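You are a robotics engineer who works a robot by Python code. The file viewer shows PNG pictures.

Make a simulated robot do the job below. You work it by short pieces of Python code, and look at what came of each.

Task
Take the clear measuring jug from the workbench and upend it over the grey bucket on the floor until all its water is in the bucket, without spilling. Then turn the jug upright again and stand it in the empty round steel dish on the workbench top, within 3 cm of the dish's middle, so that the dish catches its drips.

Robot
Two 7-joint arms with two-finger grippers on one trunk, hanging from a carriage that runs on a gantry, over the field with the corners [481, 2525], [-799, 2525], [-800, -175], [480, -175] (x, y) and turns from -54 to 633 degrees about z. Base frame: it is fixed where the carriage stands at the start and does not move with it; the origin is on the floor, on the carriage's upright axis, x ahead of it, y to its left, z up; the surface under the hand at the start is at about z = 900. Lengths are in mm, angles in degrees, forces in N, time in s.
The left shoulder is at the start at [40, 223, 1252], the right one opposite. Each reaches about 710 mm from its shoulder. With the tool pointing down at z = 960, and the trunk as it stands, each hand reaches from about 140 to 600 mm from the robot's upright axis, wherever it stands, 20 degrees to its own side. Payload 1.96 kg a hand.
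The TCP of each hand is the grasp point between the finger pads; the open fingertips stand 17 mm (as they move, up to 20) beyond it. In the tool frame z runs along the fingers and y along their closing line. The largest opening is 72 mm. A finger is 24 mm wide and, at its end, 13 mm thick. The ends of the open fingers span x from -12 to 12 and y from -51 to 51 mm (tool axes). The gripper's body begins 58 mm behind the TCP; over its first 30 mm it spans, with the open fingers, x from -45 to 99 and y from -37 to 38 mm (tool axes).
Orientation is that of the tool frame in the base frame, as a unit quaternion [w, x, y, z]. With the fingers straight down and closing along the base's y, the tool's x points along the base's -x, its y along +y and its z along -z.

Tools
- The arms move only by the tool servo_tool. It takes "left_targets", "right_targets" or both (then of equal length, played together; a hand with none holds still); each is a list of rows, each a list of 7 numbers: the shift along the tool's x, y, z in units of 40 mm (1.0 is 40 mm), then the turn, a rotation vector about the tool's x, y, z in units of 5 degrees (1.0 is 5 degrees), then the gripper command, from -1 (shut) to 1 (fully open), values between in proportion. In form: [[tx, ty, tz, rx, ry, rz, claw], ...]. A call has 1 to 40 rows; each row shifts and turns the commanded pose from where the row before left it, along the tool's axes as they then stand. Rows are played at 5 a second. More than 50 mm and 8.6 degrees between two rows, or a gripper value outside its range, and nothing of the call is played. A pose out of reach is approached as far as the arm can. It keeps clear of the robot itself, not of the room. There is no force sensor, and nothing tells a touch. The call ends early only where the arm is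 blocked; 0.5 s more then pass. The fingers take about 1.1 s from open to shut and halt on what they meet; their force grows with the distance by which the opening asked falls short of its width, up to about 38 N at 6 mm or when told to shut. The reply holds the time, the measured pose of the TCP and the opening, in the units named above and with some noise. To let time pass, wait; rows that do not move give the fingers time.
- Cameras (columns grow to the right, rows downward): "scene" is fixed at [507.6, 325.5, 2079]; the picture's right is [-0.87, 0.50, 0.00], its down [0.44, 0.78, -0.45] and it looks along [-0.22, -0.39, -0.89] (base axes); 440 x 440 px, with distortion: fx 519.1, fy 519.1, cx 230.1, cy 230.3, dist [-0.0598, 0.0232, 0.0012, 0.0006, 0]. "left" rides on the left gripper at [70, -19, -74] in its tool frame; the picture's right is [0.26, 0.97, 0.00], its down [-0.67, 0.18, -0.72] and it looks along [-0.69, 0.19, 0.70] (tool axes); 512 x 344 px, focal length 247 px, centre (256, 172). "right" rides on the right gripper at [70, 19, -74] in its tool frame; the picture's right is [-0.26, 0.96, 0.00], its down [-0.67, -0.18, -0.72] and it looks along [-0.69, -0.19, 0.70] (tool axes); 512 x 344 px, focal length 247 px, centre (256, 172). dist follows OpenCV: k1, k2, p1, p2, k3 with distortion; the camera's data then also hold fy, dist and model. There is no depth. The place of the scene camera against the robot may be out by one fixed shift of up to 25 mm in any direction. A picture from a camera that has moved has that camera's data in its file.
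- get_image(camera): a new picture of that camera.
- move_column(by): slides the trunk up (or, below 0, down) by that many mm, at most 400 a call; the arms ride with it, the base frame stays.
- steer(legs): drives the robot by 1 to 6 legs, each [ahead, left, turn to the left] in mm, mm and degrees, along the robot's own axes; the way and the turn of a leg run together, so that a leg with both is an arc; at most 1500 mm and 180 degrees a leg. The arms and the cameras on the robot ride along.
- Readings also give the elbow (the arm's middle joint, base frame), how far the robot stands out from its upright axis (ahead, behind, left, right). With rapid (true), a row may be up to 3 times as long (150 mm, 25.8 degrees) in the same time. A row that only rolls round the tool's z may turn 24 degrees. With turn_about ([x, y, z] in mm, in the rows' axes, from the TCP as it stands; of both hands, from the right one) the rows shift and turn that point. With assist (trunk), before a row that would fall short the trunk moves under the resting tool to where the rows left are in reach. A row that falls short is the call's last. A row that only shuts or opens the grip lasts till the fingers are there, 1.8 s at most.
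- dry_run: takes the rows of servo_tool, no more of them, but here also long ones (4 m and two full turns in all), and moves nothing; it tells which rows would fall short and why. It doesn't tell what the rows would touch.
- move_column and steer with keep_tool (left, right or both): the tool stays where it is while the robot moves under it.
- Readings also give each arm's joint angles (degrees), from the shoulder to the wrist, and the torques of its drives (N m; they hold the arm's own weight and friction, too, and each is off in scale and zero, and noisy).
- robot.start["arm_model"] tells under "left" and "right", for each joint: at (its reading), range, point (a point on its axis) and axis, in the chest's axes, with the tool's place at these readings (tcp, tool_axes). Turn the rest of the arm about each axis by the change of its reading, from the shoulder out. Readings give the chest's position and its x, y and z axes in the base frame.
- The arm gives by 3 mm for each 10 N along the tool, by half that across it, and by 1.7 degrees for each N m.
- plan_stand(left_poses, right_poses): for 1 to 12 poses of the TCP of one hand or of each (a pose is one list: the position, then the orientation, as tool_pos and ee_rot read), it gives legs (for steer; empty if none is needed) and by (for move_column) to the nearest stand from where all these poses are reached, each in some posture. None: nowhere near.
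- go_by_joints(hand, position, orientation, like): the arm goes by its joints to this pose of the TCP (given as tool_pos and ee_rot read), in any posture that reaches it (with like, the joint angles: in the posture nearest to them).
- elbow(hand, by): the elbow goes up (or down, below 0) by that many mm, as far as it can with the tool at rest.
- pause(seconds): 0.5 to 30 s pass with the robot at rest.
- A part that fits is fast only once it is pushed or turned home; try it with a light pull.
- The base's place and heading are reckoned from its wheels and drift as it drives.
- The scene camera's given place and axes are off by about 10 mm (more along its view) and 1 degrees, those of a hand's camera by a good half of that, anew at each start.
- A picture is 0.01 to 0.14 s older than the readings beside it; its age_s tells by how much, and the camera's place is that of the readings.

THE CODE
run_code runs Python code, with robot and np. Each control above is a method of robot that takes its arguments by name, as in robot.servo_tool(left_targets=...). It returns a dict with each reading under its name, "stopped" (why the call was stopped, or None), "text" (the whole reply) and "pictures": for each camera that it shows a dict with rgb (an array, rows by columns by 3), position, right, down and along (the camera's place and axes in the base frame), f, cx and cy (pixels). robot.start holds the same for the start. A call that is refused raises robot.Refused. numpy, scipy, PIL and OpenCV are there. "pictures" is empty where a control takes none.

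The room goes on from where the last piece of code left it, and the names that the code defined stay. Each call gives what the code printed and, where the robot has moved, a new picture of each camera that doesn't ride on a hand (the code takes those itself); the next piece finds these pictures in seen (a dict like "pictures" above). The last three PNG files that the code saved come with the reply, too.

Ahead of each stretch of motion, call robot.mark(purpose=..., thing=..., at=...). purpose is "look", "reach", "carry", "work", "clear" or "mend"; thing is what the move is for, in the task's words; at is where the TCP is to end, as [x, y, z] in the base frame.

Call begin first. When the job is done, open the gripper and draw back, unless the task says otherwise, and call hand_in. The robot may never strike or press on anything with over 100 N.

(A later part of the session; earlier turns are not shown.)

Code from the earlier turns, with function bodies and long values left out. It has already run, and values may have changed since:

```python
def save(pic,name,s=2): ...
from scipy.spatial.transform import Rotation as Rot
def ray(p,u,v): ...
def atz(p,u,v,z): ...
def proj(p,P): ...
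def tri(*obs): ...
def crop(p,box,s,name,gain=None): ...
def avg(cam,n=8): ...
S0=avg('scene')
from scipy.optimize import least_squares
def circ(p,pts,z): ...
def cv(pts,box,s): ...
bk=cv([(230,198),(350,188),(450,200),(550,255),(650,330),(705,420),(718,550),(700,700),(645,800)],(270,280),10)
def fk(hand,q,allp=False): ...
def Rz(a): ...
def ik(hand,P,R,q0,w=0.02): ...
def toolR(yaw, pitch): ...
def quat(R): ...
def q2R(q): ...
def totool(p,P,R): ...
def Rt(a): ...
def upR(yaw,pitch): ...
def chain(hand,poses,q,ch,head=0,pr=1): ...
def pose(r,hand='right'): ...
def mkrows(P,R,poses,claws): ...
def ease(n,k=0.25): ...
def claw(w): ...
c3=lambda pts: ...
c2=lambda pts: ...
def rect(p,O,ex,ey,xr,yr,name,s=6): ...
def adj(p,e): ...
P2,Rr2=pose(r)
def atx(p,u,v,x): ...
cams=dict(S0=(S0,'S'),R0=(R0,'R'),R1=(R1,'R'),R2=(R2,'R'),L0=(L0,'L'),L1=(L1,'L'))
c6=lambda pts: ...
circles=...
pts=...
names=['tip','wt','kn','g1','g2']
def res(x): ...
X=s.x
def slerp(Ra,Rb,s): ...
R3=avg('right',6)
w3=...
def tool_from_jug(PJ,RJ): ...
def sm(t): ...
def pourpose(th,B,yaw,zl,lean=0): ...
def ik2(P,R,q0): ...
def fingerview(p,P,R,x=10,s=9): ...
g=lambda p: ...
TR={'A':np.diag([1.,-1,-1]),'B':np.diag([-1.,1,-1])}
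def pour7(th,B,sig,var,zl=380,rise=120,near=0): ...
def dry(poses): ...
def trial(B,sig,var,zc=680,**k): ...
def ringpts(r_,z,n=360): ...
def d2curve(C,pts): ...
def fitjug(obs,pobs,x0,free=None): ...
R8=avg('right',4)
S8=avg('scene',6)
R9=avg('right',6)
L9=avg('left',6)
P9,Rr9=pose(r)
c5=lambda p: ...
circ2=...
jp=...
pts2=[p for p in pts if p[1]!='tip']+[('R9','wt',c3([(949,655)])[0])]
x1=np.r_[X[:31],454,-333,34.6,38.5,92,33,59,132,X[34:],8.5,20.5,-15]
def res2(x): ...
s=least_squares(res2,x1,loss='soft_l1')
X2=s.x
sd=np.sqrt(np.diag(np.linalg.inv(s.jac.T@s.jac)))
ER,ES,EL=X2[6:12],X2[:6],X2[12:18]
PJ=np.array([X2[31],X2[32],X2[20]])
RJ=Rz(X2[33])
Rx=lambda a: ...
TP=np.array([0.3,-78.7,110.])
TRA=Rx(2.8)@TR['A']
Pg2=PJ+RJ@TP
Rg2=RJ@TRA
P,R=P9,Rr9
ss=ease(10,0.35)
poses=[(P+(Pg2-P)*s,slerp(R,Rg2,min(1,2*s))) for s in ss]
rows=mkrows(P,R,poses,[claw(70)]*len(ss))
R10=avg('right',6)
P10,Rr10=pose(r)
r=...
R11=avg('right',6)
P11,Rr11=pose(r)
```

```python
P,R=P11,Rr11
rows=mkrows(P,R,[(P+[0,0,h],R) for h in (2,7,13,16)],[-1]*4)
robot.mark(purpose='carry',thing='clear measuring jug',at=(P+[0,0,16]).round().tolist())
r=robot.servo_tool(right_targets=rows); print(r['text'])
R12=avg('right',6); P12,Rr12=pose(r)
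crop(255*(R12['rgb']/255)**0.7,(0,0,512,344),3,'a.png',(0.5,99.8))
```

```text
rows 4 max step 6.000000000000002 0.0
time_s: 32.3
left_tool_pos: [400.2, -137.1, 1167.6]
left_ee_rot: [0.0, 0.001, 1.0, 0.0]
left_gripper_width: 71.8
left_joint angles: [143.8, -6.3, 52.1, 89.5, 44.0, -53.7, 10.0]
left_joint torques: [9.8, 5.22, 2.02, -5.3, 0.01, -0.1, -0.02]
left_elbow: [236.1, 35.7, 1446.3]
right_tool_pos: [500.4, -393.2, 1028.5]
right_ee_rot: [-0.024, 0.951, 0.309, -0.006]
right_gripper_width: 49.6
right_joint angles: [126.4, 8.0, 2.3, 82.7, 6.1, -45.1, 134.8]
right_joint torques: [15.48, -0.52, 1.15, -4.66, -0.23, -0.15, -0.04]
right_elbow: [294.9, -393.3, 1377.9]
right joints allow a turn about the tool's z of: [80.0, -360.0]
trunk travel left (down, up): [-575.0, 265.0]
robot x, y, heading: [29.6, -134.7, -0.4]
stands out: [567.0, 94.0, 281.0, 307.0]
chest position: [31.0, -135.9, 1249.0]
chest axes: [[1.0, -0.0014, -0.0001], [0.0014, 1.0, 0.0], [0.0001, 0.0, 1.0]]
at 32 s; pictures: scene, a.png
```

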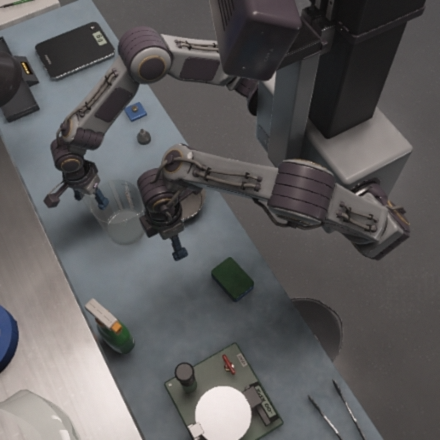

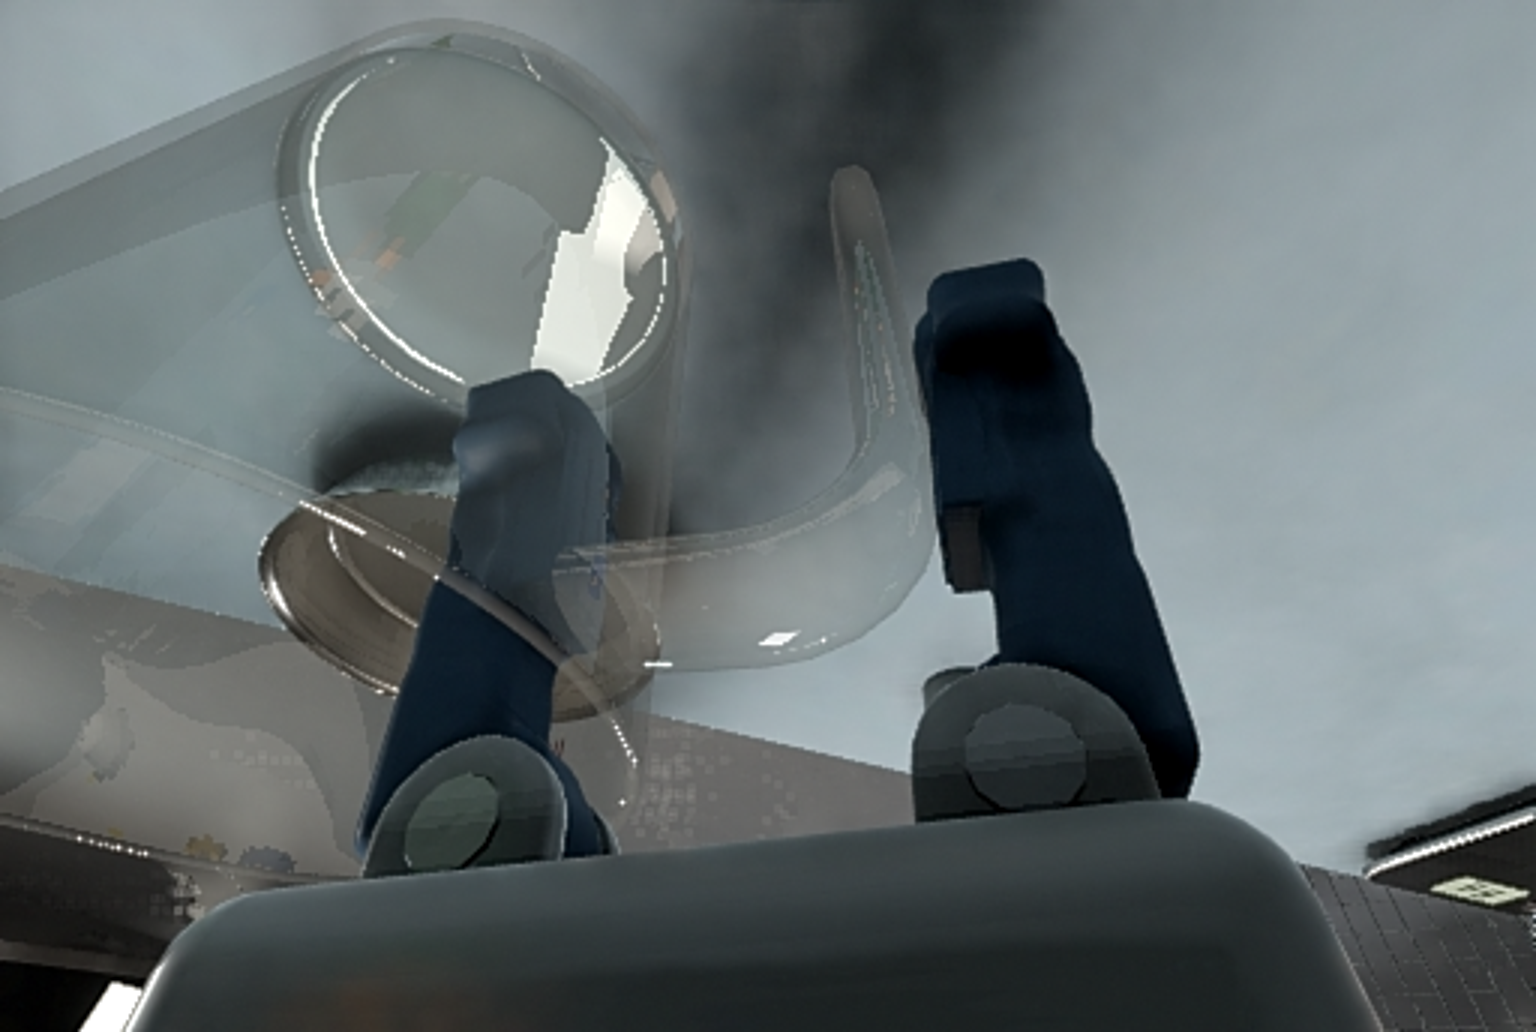

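```python
T_P=RJ.T@(P11-PJ); T_R=RJ.T@Rr11
for z in (240,280,320): print('bucket',z,circ(adj(S0,ES),bk,z))
print('spout',RJ.T@(atz(adj(R9,ER),*c5([(150,800)])[0],PJ[2]+141)-PJ))
LIP=np.array([0,76,141.])
def jugpour(th,B,sig,zl=380,rise=100,near=235,z0=555,side=0):
    RJ_=Rz(sig-90)@Rx(-th); l=Rz(sig)@[1,0,0]; u=sm((th-100)/60)
    L=np.array([B[0],B[1],zl])+l*(-15-40*u+near*(1-sm(th/72)))+np.array([0,0,1.])*((z0-zl)*(1-sm(th/80))+rise*u)
    return L-RJ_@LIP,RJ_
Pc,Rc=P12,Rr12; CH=np.array([31,-136,1249.])
def trial2(B,sig,zc=685,**k):
    off=CH-[0,0,zc]; ths=list(range(0,100,10))+list(range(100,176,5))
    poses=[(lambda p:(p[0]+off,p[1]))(tool_from_jug(*jugpour(th,B,sig,**k))) for th in ths]
    d=dry(poses); t=d['text']
    import re
    m=re.search(r'row (\d+)',t)
    return (ths[int(m.group(1))-1],t[t.find('(row'):][:70]) if m else 'all'
for sig in (180,190,200):
    for B in ((540,-240),(540,-300),(510,-240),(570,-240),(540,-180)):
        print(sig,B,trial2(B,sig),trial2(B,sig,rise=170))
```

```text
bucket 240 (array([ 31. ,  22.3, 136.3]), np.float64(3.7))
bucket 280 (array([ 41.1,  28.8, 133.4]), np.float64(3.6))
bucket 320 (array([ 51.2,  35.2, 130.5]), np.float64(3.5))
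spout [  1.   71.1 141. ]
180 (540, -240) (130, '(row 17: joint 6 at its end (1 is at the shoulder); short by 8.0 mm an') (130, '(row 17: joint 6 at its end (1 is at the shoulder); short by 8.0 mm an')
180 (540, -300) (160, '(row 23: joint 3, 5 at its end (1 is at the shoulder); short by 3.0 mm') (170, '(row 25: joint 3, 5 at its end (1 is at the shoulder); short by 7.0 mm')
180 (510, -240) (165, '(row 24: joint 3, 5 at its end (1 is at the shoulder); short by 6.0 mm') (175, '(row 26: joint 3, 5 at its end (1 is at the shoulder); short by 8.0 mm')
180 (570, -240) (135, '(row 18: joint 6 at its end (1 is at the shoulder); short by 5.0 mm an') (140, '(row 19: joint 6 at its end (1 is at the shoulder); short by 14.0 mm a')
180 (540, -180) (130, '(row 17: joint 6 at its end (1 is at the shoulder); short by 8.0 mm an') (130, '(row 17: joint 6 at its end (1 is at the shoulder); short by 7.0 mm an')
190 (540, -240) (165, '(row 24: joint 3, 5 at its end (1 is at the shoulder); short by 13.0 m') (175, '(row 26: joint 3, 5 at its end (1 is at the shoulder); short by 16.0 m')
190 (540, -300) (160, '(row 23: joint 3, 5 at its end (1 is at the shoulder); short by 5.0 mm') (170, '(row 25: joint 3, 5 at its end (1 is at the shoulder); short by 10.0 m')
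190 (510, -240) (165, '(row 24: joint 3, 5 at its end (1 is at the shoulder); short by 7.0 mm') (175, '(row 26: joint 3, 5 at its end (1 is at the shoulder); short by 10.0 m')
190 (570, -240) (160, '(row 23: joint 3, 5 at its end (1 is at the shoulder); short by 6.0 mm') (170, '(row 25: joint 3, 5 at its end (1 is at the shoulder); short by 10.0 m')
190 (540, -180) (165, '(row 24: joint 3, 5 at its end (1 is at the shoulder); short by 9.0 mm') (175, '(row 26: joint 3, 5 at its end (1 is at the shoulder); short by 12.0 m')
200 (540, -240) (165, '(row 24: joint 3, 5 at its end (1 is at the shoulder); short by 16.0 m') (170, '(row 25: joint 3, 5 at its end (1 is at the shoulder); short by 6.0 mm')
200 (540, -300) (160, '(row 23: joint 3, 5 at its end (1 is at the shoulder); short by 10.0 m') (170, '(row 25: joint 3, 5 at its end (1 is at the shoulder); short by 14.0 m')
200 (510, -240) (165, '(row 24: joint 3, 5 at its end (1 is at the shoulder); short by 10.0 m') (175, '(row 26: joint 3, 5 at its end (1 is at the shoulder); short by 13.0 m')
200 (570, -240) (160, '(row 23: joint 3 at its end (1 is at the shoulder); short by 11.0 mm a') (170, '(row 25: joint 3, 5 at its end (1 is at the shoulder); short by 14.0 m')
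200 (540, -180) (165, '(row 24: joint 3, 5 at its end (1 is at the shoulder); short by 11.0 m') (175, '(row 26: joint 3, 5 at its end (1 is at the shoulder); short by 14.0 m')
at 32 s; pictures: scene
```

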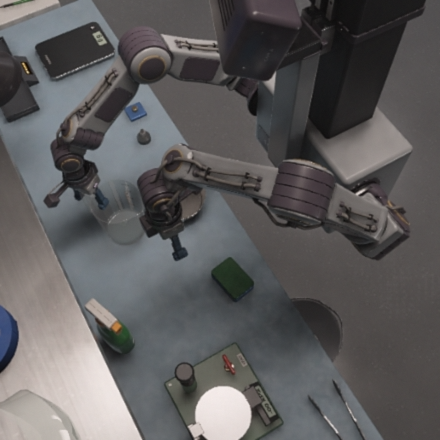

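```python
LIP=np.array([0,72,141.])
P,R=P12,Rr12; ss=ease(15,0.35); Pl=np.array([498,-398,1086.])
poses=[(P+(Pl-P)*sm((i+1)/11),Rz(74.4*s)@Rr11) for i,s in enumerate(ss)]
rows=mkrows(P,R,poses,[-1]*len(ss)); d=robot.dry_run(right_targets=rows); assert 'every row' in d['text'],d['text']
robot.mark(purpose='carry',thing='clear measuring jug',at=Pl.round().tolist())
r=robot.servo_tool(right_targets=rows); print(r['text'])
R13=avg('right',4); P13,Rr13=pose(r)
crop(255*(R13['rgb']/255)**0.7,(0,0,512,344),2,'a.png',(0.5,99.8))
def arcleg(r,goal,head):
    ch=np.array(r['chest position'][:2]); ax=np.array(r['chest axes'])[0]; h0=np.degrees(np.arctan2(ax[1],ax[0]))
    D=Rz(-h0)[:2,:2]@(np.array(goal)-ch); th=np.radians(head-h0)
    V=np.array([[np.sin(th),-(1-np.cos(th))],[1-np.cos(th),np.sin(th)]])/th
    return [*map(float,np.linalg.solve(V,D)),float(head-h0)]
print(arcleg(r,(-529,-89),36))
print(robot.plan_stand(right_poses=[[100,100,450,*quat(Rz(146)@T_R)]])['text'])
```

```text
rows 15 max step 7.853291067796536 6.638053966692253
time_s: 35.7
left_tool_pos: [400.3, -137.1, 1167.5]
left_ee_rot: [0.0, 0.001, 1.0, 0.0]
left_gripper_width: 71.8
left_joint angles: [143.4, -6.3, 52.1, 89.8, 43.9, -53.1, 10.2]
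left_joint torques: [9.86, 5.7, 2.18, -5.14, 0.01, -0.1, 0.03]
left_elbow: [239.2, 35.3, 1446.2]
right_tool_pos: [499.8, -398.2, 1086.7]
right_ee_rot: [-0.017, 0.575, 0.818, -0.02]
right_gripper_width: 49.6
right_joint angles: [132.0, -2.6, -14.4, 81.5, -18.8, -53.1, 76.8]
right_joint torques: [14.33, -0.3, -1.35, -5.55, -0.02, -0.27, -0.05]
right_elbow: [285.0, -354.3, 1404.5]
right joints allow a turn about the tool's z of: [150.0, -290.0]
trunk travel left (down, up): [-575.0, 265.0]
robot x, y, heading: [29.6, -134.7, -0.4]
stands out: [519.0, 94.0, 281.0, 308.0]
chest position: [32.0, -136.4, 1252.1]
chest axes: [[1.0, -0.0014, -0.0001], [0.0014, 1.0, 0.0], [0.0001, 0.0, 1.0]]
[-527.7244069081846, 221.72064611673935, 36.08021403891184]
legs: [[0.0, 150.0, 0.0]]
by: -400.0
at 36 s; pictures: scene, a.png
```

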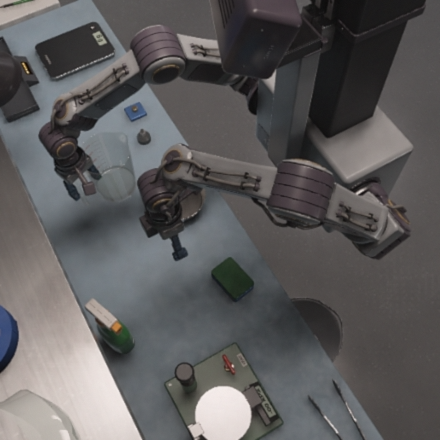

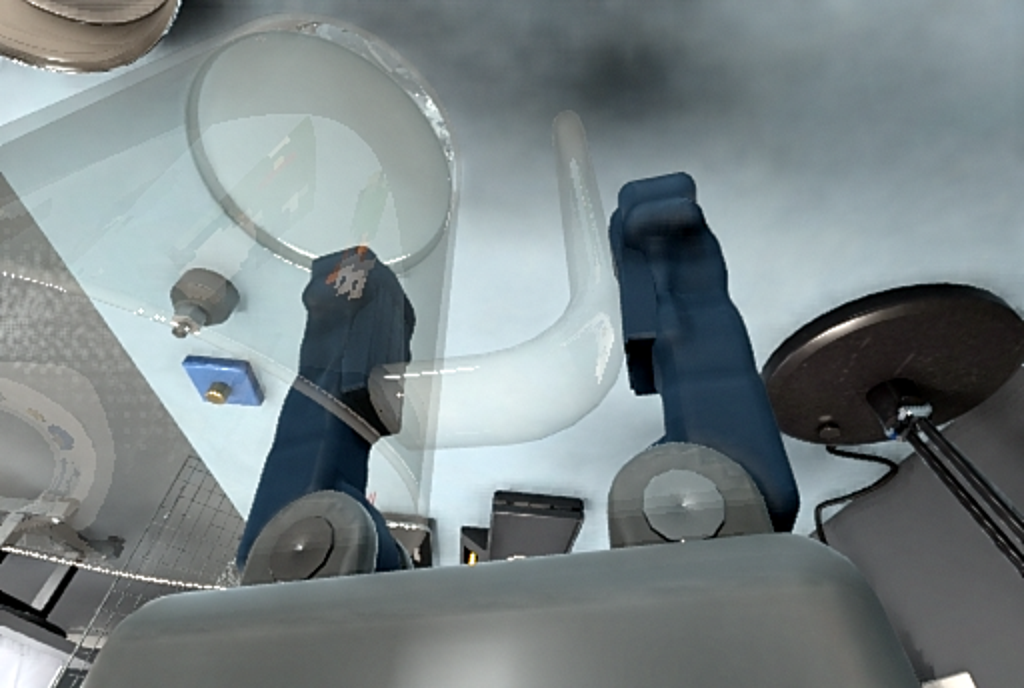

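```python
robot.mark(purpose='carry',thing='clear measuring jug',at=[3,-26,1087])
r=robot.steer(legs=[arcleg(r,(-529,-89),36)]); print(r['text'])
R14=avg('right',4); L14=avg('left',6); S14=avg('scene',6)
crop(255*(R14['rgb']/255)**0.7,(0,0,512,344),2,'a.png',(0.5,99.8)); crop(255*(L14['rgb']/255)**0.7,(0,0,512,344),3,'b.png',(0.5,99.8)); crop(255*(S14['rgb']/255)**0.8,(0,0,440,440),3,'c.png')
```

```text
time_s: 39.2
left_tool_pos: [-239.7, 126.2, 1167.5]
left_ee_rot: [0.001, -0.323, 0.946, -0.001]
left_gripper_width: 71.8
left_joint angles: [143.4, -6.3, 52.1, 89.8, 43.9, -53.1, 10.2]
left_joint torques: [9.66, 5.24, 2.23, -5.1, -0.03, -0.04, 0.03]
left_elbow: [-469.6, 165.9, 1447.1]
right_tool_pos: [-1.1, -19.4, 1086.0]
right_ee_rot: [-0.009, 0.276, 0.961, -0.024]
right_gripper_width: 49.6
right_joint angles: [132.2, -2.6, -14.5, 81.9, -19.0, -52.5, 76.4]
right_joint torques: [14.95, -1.26, -1.25, -4.86, 0.12, -0.12, -0.02]
right_elbow: [-199.1, -114.6, 1406.7]
trunk travel left (down, up): [-575.0, 265.0]
robot x, y, heading: [-526.5, -98.8, 37.4]
stands out: [518.0, 94.0, 281.0, 308.0]
chest position: [-531.1, -99.3, 1252.6]
chest axes: [[0.7915, 0.6112, -0.0002], [-0.6112, 0.7915, 0.0002], [0.0003, 0.0, 1.0]]
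at 39 s; pictures: scene, a.png, b.png, c.png
```

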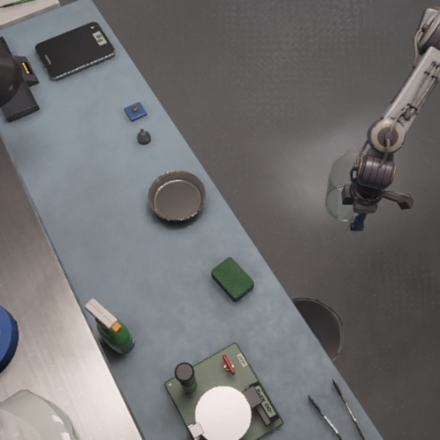

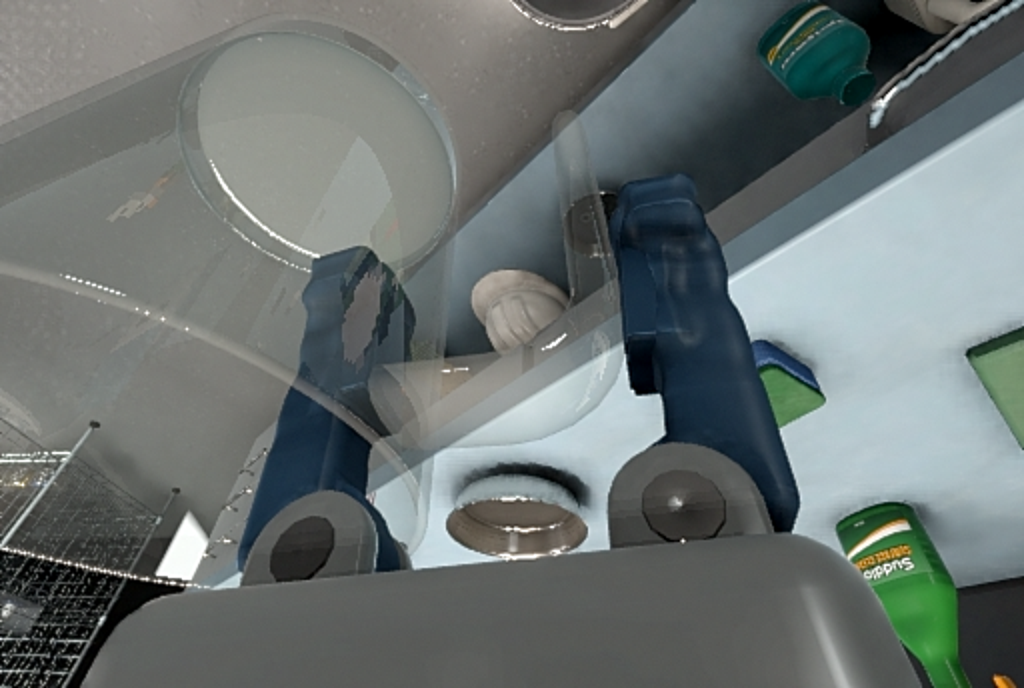

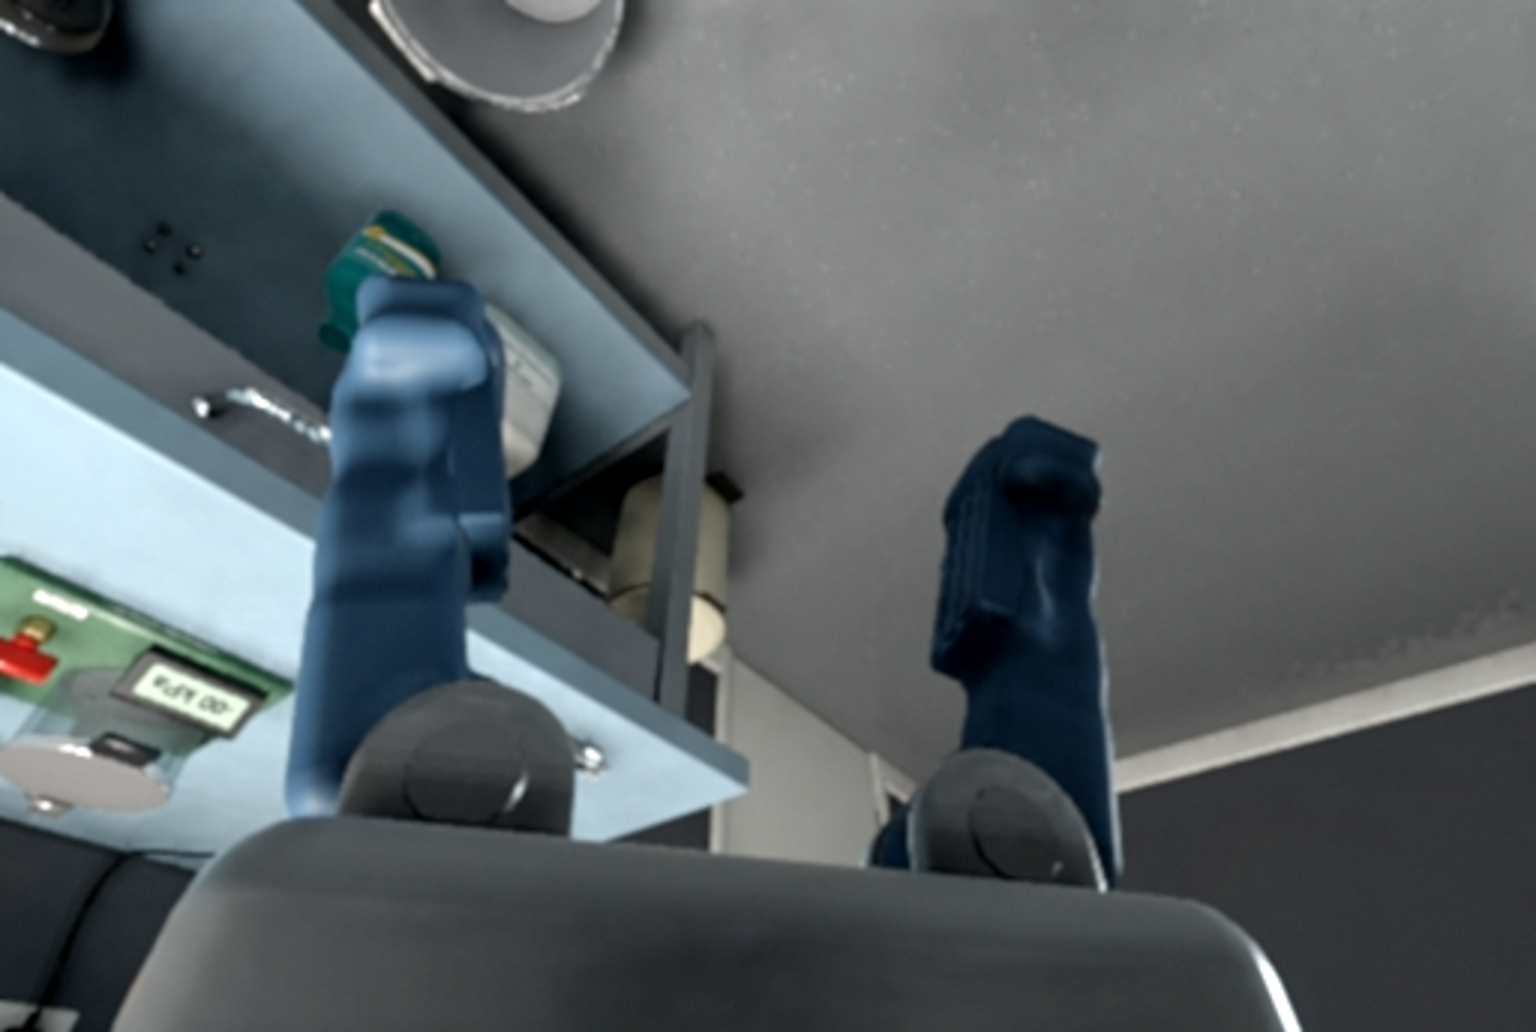

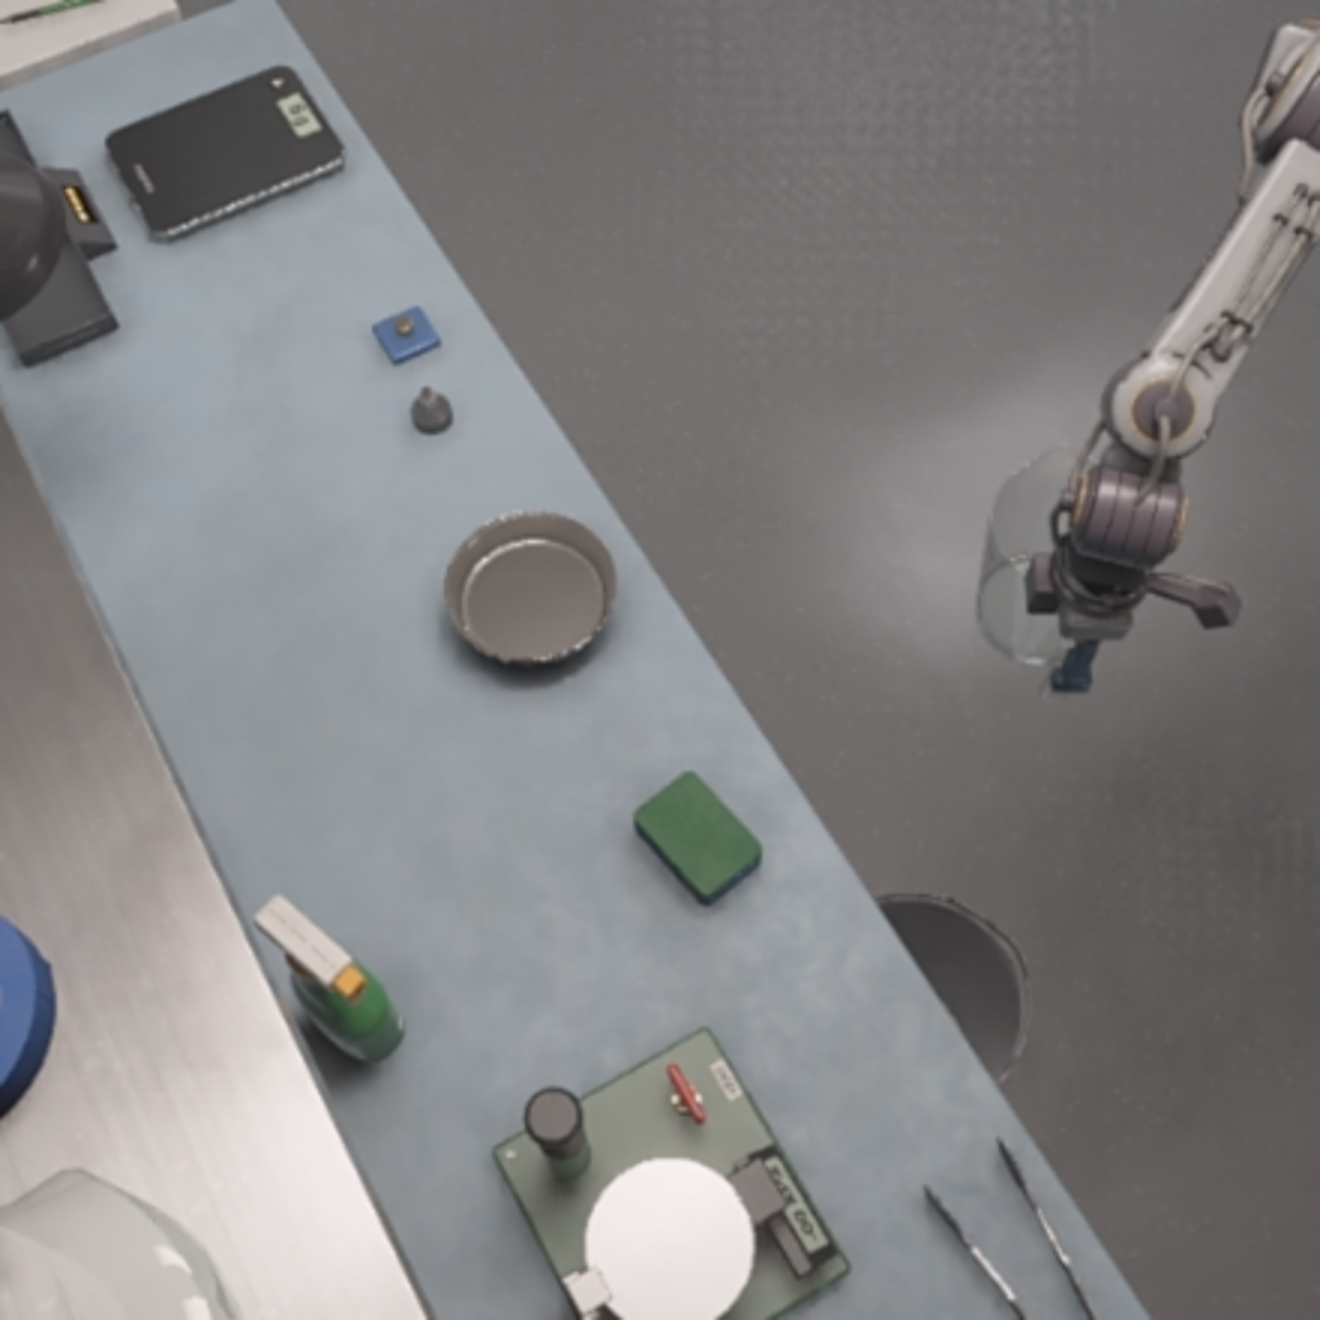

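```python
bl=c3([(392,15),(425,58),(470,92),(525,107),(575,97),(610,55),(622,10)])
br=c2([(517,3),(545,21),(578,27),(610,18),(632,2)])
for z in (220,250,280,310): print(z,'S',circ(adj(S14,ES),bk,z)[0],'L',circ(adj(L14,EL),bl,z)[0],'R',circ(adj(R14,ER),br,z)[0])
def f(x):
    out=[]
    for cam,pp in ((adj(S14,ES),bk),(adj(L14,EL),bl),(adj(R14,ER),br)):
        out+=[np.linalg.norm(atz(cam,u,v,x[2])[:2]-x[:2])-x[3] for u,v in pp]
    return out
s=least_squares(f,[40,28,280,133]); print(s.x,np.abs(s.fun).max()); BK=s.x
print('dish from R14',circ(adj(R14,ER),c2([(447,522),(470,503),(520,497),(570,506),(588,527),(560,550),(510,556),(465,544)]),940))
print('green corner',atz(adj(L14,EL),*c3([(8,558)])[0],912),X2[45:48],atz(adj(R14,ER),*c2([(966,353)])[0],912))
crop(L14,(110,0,220,50),10,'a.png',(1,99.5))
```

```text
220 S [ 25.9  19.1 137.8] L [ 53.5  17.  140.7] R [ 44.9  11.8 140.4]
250 S [ 33.5  23.9 135.6] L [ 43.4  18.5 136.6] R [ 41.9  12.5 136. ]
280 S [ 41.1  28.8 133.4] L [ 33.3  20.1 132.5] R [ 39.   13.2 131.5]
310 S [ 48.7  33.6 131.3] L [ 23.2  21.7 128.3] R [ 36.   13.9 127. ]
[ 39.9  19.4 252.8 138.8] 6.187612648193635
dish from R14 (array([ 302.9, -339.4,   74. ]), np.float64(3.8))
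green corner [354.8  64.8 912. ] [356.4  68.  904.4] [347.4  64.  912. ]
at 39 s; pictures: a.png
```

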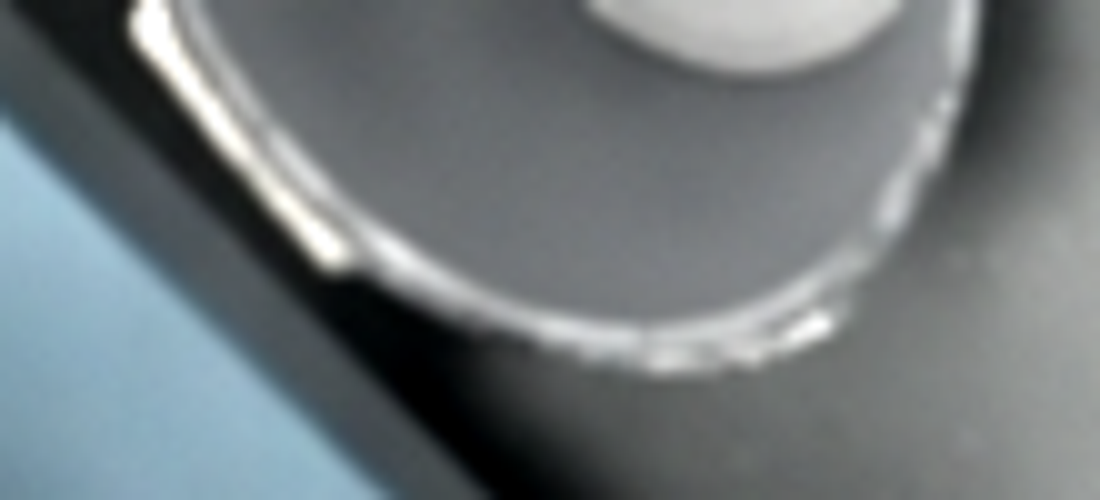

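```python
robot.mark(purpose='carry',thing='clear measuring jug',at=[-1,-19,521])
r=robot.move_column(by=-400); print(r['stopped'],r['right_tool_pos'])
if r['stopped'] is None:
    r=robot.move_column(by=-165)
print(r['text'])
R15=avg('right',4); L15=avg('left',6); S15=avg('scene',6)
crop(255*(R15['rgb']/255)**0.7,(0,0,512,344),2,'a.png',(0.5,99.8)); crop(255*(L15['rgb']/255)**0.7,(0,0,512,344),3,'b.png',(0.5,99.8)); crop(255*(S15['rgb']/255)**0.8,(220,160,440,440),4,'c.png')
```

```text
None [-0.8, -20.1, 687.3]
time_s: 47.2
left_tool_pos: [-239.2, 126.5, 603.4]
left_ee_rot: [0.001, -0.323, 0.946, -0.001]
left_gripper_width: 71.8
left_joint angles: [143.4, -6.2, 52.2, 89.8, 44.0, -53.1, 10.2]
left_joint torques: [9.42, 5.72, 2.32, -5.1, -0.07, 0.03, 0.03]
left_elbow: [-472.4, 162.6, 883.9]
right_tool_pos: [-1.9, -19.2, 522.0]
right_ee_rot: [-0.009, 0.276, 0.961, -0.024]
right_gripper_width: 49.6
right_joint angles: [132.2, -2.4, -14.1, 81.9, -18.2, -52.7, 76.0]
right_joint torques: [14.3, -0.46, -1.14, -5.41, 0.13, -0.11, -0.03]
right_elbow: [-200.6, -118.6, 844.5]
trunk travel left (down, up): [-10.0, 830.0]
robot x, y, heading: [-526.8, -98.9, 37.4]
stands out: [518.0, 94.0, 281.0, 308.0]
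chest position: [-531.8, -99.8, 687.9]
chest axes: [[0.7914, 0.6113, -0.0001], [-0.6113, 0.7914, 0.0001], [0.0001, 0.0, 1.0]]
at 47 s; pictures: scene, a.png, b.png, c.png
```

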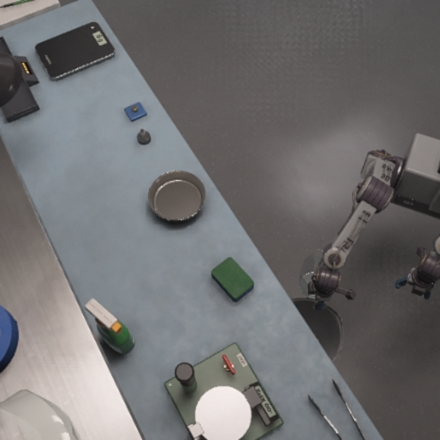

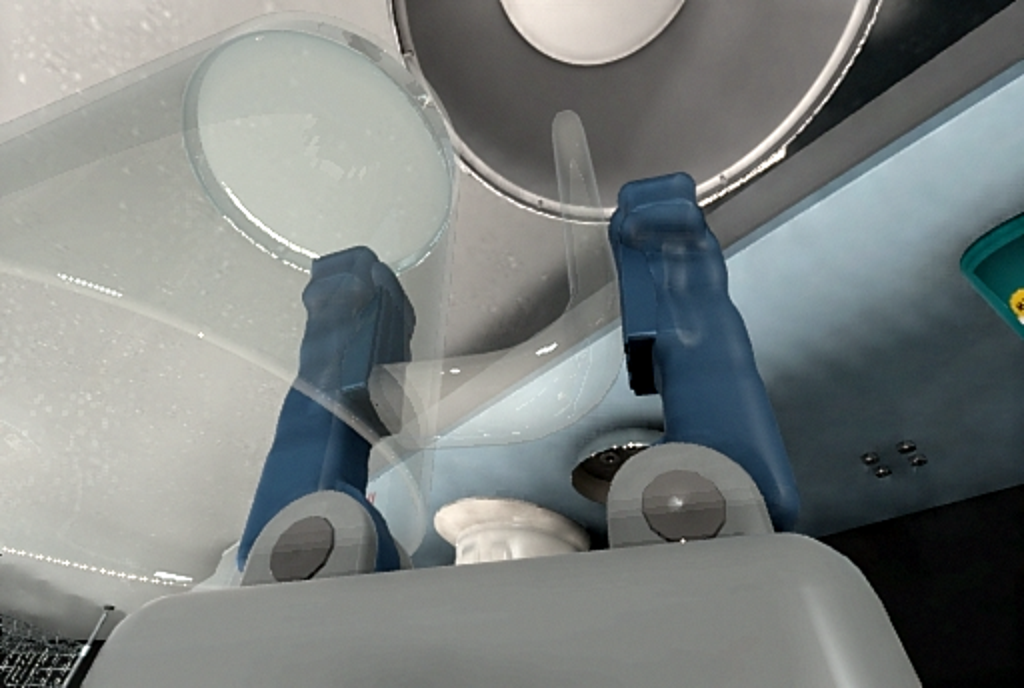

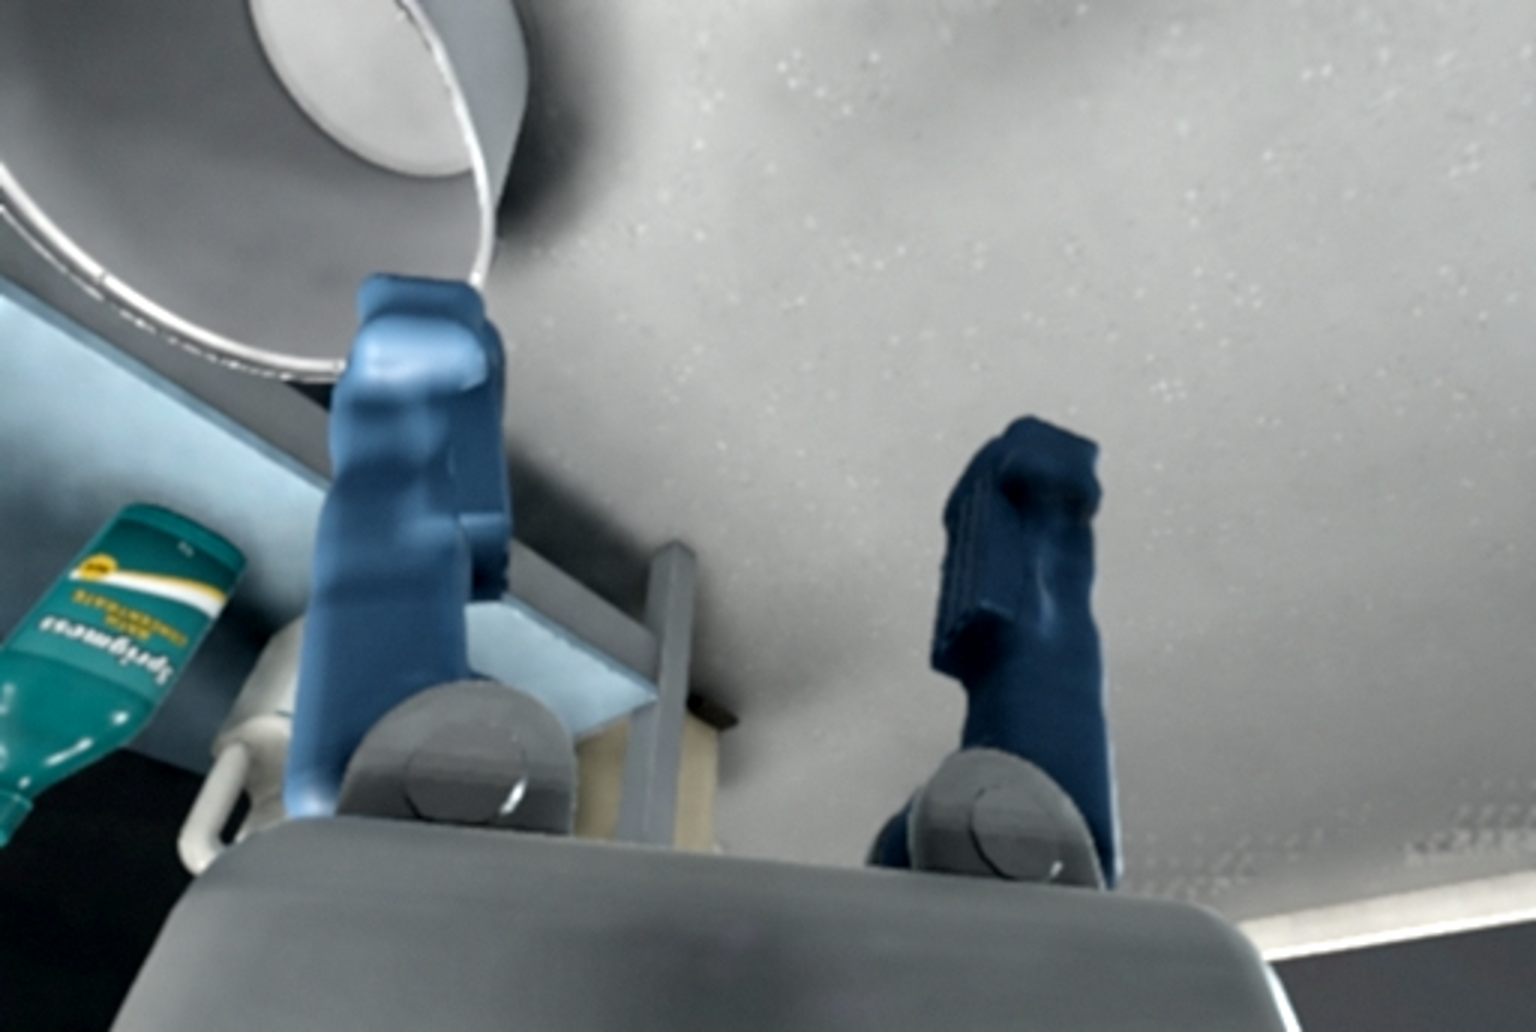

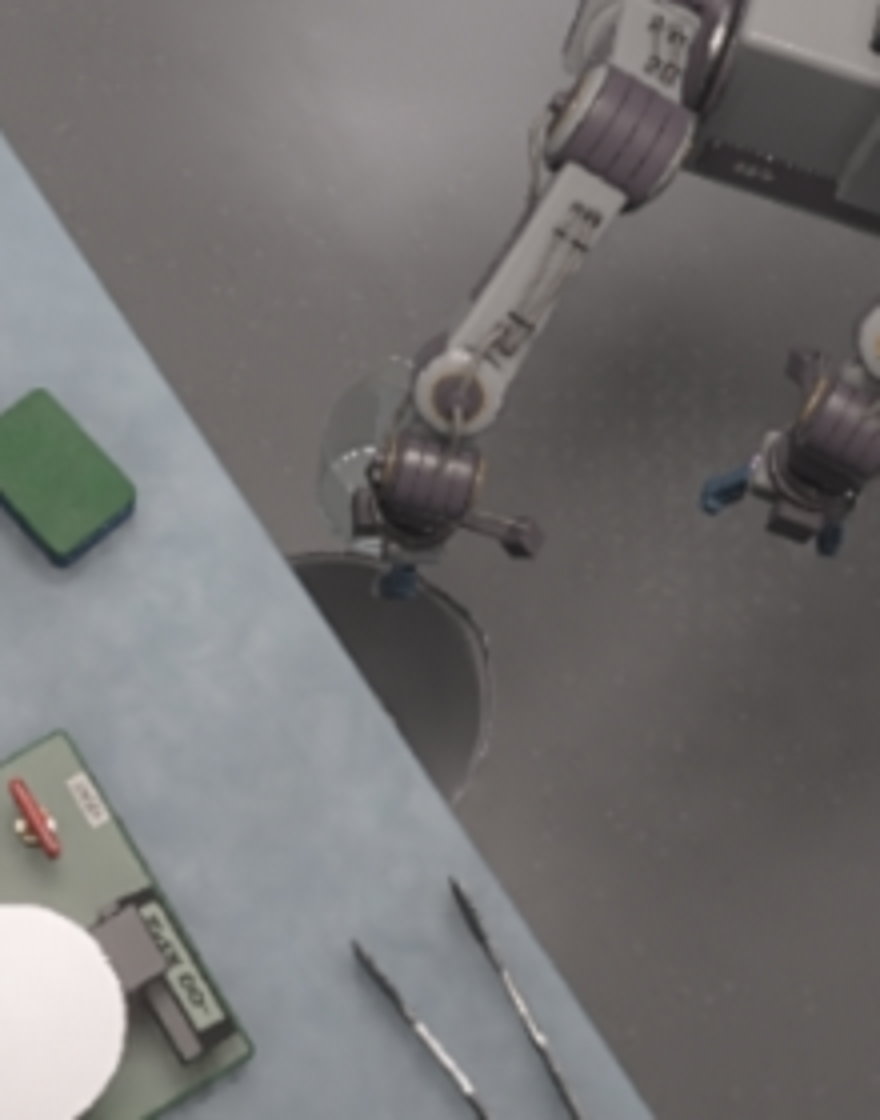

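```python
bl2=c3([(5,178),(100,277),(200,335),(300,367),(480,280),(489,220),(470,130),(445,65),(415,10)])
br2=c2([(398,10),(408,55),(460,148),(520,195),(590,215),(720,182),(790,120),(840,58),(862,10)])
for z in (240,260,280): print(z,'L',circ(adj(L15,EL),bl2,z),'R',circ(adj(R15,ER),br2,z))
def f(x):
    out=[]
    for cam,pp in ((adj(L15,EL),bl2),(adj(R15,ER),br2)):
        out+=[np.linalg.norm(atz(cam,u,v,x[2])[:2]-x[:2])-x[3] for u,v in pp]
    return out
s=least_squares(f,[40,28,280,133]); print(s.x,np.abs(s.fun).max()); BK=s.x
print('bottom',circ(adj(R15,ER),c2([(502,3),(530,45),(585,65),(640,50),(682,3)]),8),circ(adj(L15,EL),c3([(250,5),(280,85),(340,148),(420,176),(465,170)]),8))
print('bottle',tri((adj(L15,EL),*c3([(95,568)])[0]),(adj(R15,ER),*c2([(1020,303)])[0])))
print('leg foot',atz(adj(L15,EL),*c3([(675,545)])[0],0))
P15,Rr15=pose(r); RJn=Rr15@T_R.T; PJn=P15-RJn@T_P; print('jug',PJn,'lip',PJn+RJn@LIP,'spout dir',np.degrees(np.arctan2(RJn[1,1],RJn[0,1])),RJn[:,2]*100)
```

```text
240 L (array([ 45.8,  15. , 142.1]), np.float64(3.5)) R (array([ 41.5,  16. , 140.1]), np.float64(1.9))
260 L (array([ 30.4,  17.6, 135.7]), np.float64(3.4)) R (array([ 36.5,  17. , 132.3]), np.float64(1.8))
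280 L (array([ 15.1,  20.1, 129.3]), np.float64(3.2)) R (array([ 31.5,  18.1, 124.5]), np.float64(1.7))
[ 37.3  18.  251.3 137.3] 4.650486118365336
bottom (array([40.5, 14.2, 98.8]), np.float64(1.1)) (array([46.9, 17.9, 96.9]), np.float64(1.3))
bottle (array([349.3, 106.9, 327.4]), [1.8841164517123108, 1.8841164517123024])
leg foot [256.4 595.4   0. ]
jug [-42.3 -87.  412.9] lip [ -80.2 -147.7  554.2] spout dir -122.32974378961558 [  0.4   0.1 100. ]
at 47 s; pictures: none, as the robot has not moved
```

```python
B=np.array([39,17.]); sig=np.degrees(np.arctan2(RJn[1,1],RJn[0,1]))%360; l=Rz(sig)@[1,0,0]
L0_=PJn+RJn@LIP
def pourpath(th,rise=130,zl=360):
    RJ_=Rz(sig-90)@Rx(-th); u=sm((th-100)/62)
    Lp=np.r_[B,zl]-15*l
    L=np.r_[L0_[:2]+(Lp[:2]-L0_[:2])*sm(th/58),L0_[2]+(zl-L0_[2])*sm(th/70)]-35*u*l+np.array([0,0,rise*u])
    return L-RJ_@LIP,RJ_
rates=[1.5,3.5,5,6,6,6,6,6,5.5,5,4.5,4]+[3.2]*12+[4,5,5.5,6,6,6,6,6,5.5,5,4,2.5,1.1]
ths=np.cumsum(rates); print(len(ths),ths)
body=np.vstack([ringpts(52,0,36),ringpts(61,141,36),[LIP],[[0,-100,28]],[[0,-120,92]]])
def mk(ths,**k): return [tool_from_jug(*pourpath(t,**k)) for t in ths]
for t in ths[::3]:
    p,Rj=pourpath(t); W_=body@Rj.T+p; Pt,Rt2=tool_from_jug(p,Rj)
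    print(round(t),'lip',p+Rj@LIP,'zmin',W_[:,2].min().round(),'xmax',W_[:,0].max().round(),'tcp',Pt,'wrist',Pt-173*Rt2[:,2])
for rise in (100,130,160):
    rows=mkrows(P15,Rr15,mk(ths,rise=rise),[-1]*len(ths)); print(rise,robot.dry_run(right_targets=rows)['text'])
```

```text
37 [  1.5   5.   10.   16.   22.   28.   34.   40.   45.5  50.5  55.   59.   62.2  65.4  68.6  71.8  75.   78.2  81.4  84.6  87.8  91.   94.2  97.4
 101.4 106.4 111.9 117.9 123.9 129.9 135.9 141.9 147.4 152.4 156.4 158.9 160. ]
2 lip [ -79.9 -147.3  553.9] zmin 413.0 xmax 23.0 tcp [ -1.1 -18.2 526.1] wrist [  1.  -15.  699.1]
16 lip [ -56.5 -114.6  528.4] zmin 398.0 xmax 53.0 tcp [ 23.5  16.3 539.4] wrist [  2.4 -17.2 707.8]
34 lip [ -0.3 -36.3 461.2] zmin 356.0 xmax 123.0 tcp [ 73.8  85.5 519.1] wrist [ 25.9   9.6 667. ]
50 lip [ 41.2  21.5 396.8] zmin 323.0 xmax 171.0 tcp [103.4 124.4 492.8] wrist [ 35.   16.2 609.1]
62 lip [ 47.   29.7 366.7] zmin 319.0 xmax 177.0 tcp [ 97.5 114.  485.1] wrist [ 17.9 -11.9 573. ]
72 lip [ 47.   29.7 360. ] zmin 335.0 xmax 175.0 tcp [ 86.2  96.2 493.1] wrist [ -0.1 -40.4 555. ]
81 lip [ 47.   29.7 360. ] zmin 359.0 xmax 171.0 tcp [ 73.7  76.5 504.1] wrist [-16.9 -66.9 538.2]
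91 lip [ 47.   29.7 360. ] zmin 360.0 xmax 166.0 tcp [ 60.5  55.6 511.1] wrist [-31.9 -90.6 516.4]
101 lip [ 47.1  29.7 360.2] zmin 360.0 xmax 158.0 tcp [ 45.7  32.2 514. ] wrist [ -45.7 -112.4  488. ]
118 lip [ 50.8  35.6 386.3] zmin 386.0 xmax 145.0 tcp [ 26.    1.1 534.1] wrist [ -57.6 -131.3  460.6]
136 lip [ 58.6  47.9 440.3] zmin 440.0 xmax 132.0 tcp [ 10.5 -23.4 567.8] wrist [ -56.9 -130.1  449.5]
152 lip [ 64.5  57.3 481.6] zmin 482.0 xmax 116.0 tcp [ -1.  -41.6 579.5] wrist [ -47.7 -115.6  430.2]
160 lip [ 65.7  59.2 489.6] zmin 490.0 xmax 106.0 tcp [ -6.2 -49.9 570.9] wrist [ -41.9 -106.5  411.3]
rows 37 max step 30.32099248031162 6.000000000000014
100 right hand would fall short: row 36 (row 36: joint 3, 5 at its end (1 is at the shoulder); short by 5.0 mm and 2.0 degrees; no clear posture reaches the last pose from here; it does with the tool turned by [-13.0, 8.0, 0.0] degrees about the base axes; with assist the robot looks for a place from which the rows are in reach)
rows 37 max step 30.32099248031162 6.000000000000014
130 every row is in reach
rows 37 max step 30.32099248031162 6.000000000000014
160 every row is in reach
at 47 s; pictures: scene
```

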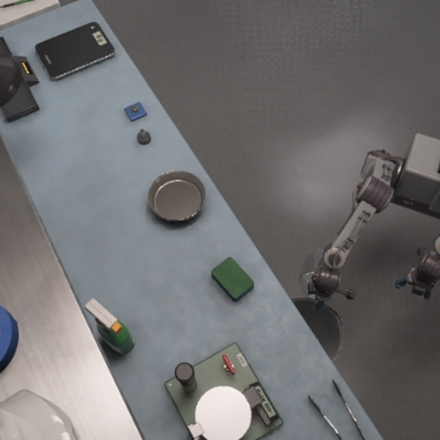

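```python
tt=np.r_[ths[::2],ths[::2][::-1][1:],0]
d=robot.dry_run(right_targets=mkrows(P15,Rr15,mk(tt,rise=140),[-1]*len(tt))); print(d['text'])
rows=mkrows(P15,Rr15,mk(ths,rise=140),[-1]*len(ths)); d2=robot.dry_run(right_targets=rows); print(d2['text'])
assert 'every row' in d['text'] and 'every row' in d2['text']
robot.mark(purpose='work',thing='clear measuring jug over the grey bucket',at=mk([160],rise=140)[0][0].round().tolist())
r=robot.servo_tool(right_targets=rows); print(r['text'])
R16=avg('right',3); L16=avg('left',4); S16=avg('scene',4)
crop(255*(R16['rgb']/255)**0.7,(0,0,512,344),2,'a.png',(0.5,99.8)); crop(255*(L16['rgb']/255)**0.7,(0,0,512,344),3,'b.png',(0.5,99.8)); crop(255*(S16['rgb']/255)**0.8,(220,160,440,440),4,'c.png')
```

```text
rows 38 max step 60.10529040553134 12.000000000000014
every row is in reach
rows 37 max step 30.32099248031162 6.000000000000014
every row is in reach
time_s: 55.6
left_tool_pos: [-239.1, 125.4, 601.8]
left_ee_rot: [0.001, -0.323, 0.946, -0.001]
left_gripper_width: 71.8
left_joint angles: [143.3, -6.2, 52.2, 90.0, 44.0, -52.9, 10.3]
left_joint torques: [9.68, 5.36, 2.15, -5.22, -0.02, -0.07, 0.02]
left_elbow: [-472.4, 162.6, 883.9]
right_tool_pos: [-6.6, -50.0, 579.8]
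right_ee_rot: [0.274, 0.056, 0.191, 0.941]
right_gripper_width: 48.5
right_joint angles: [25.5, 23.4, 138.6, 60.0, -84.7, -53.7, -4.8]
right_joint torques: [11.65, 2.57, 3.28, 4.06, -0.79, 0.01, 0.02]
right_elbow: [-211.4, -241.2, 477.3]
right joints allow a turn about the tool's z of: [180.0, -160.0]
trunk travel left (down, up): [-10.0, 830.0]
robot x, y, heading: [-526.8, -98.9, 37.4]
stands out: [489.0, 94.0, 281.0, 381.0]
chest position: [-531.8, -99.9, 688.3]
chest axes: [[0.7914, 0.6113, -0.0001], [-0.6113, 0.7914, 0.0], [0.0001, 0.0001, 1.0]]
at 56 s; pictures: scene, a.png, b.png, c.png
```

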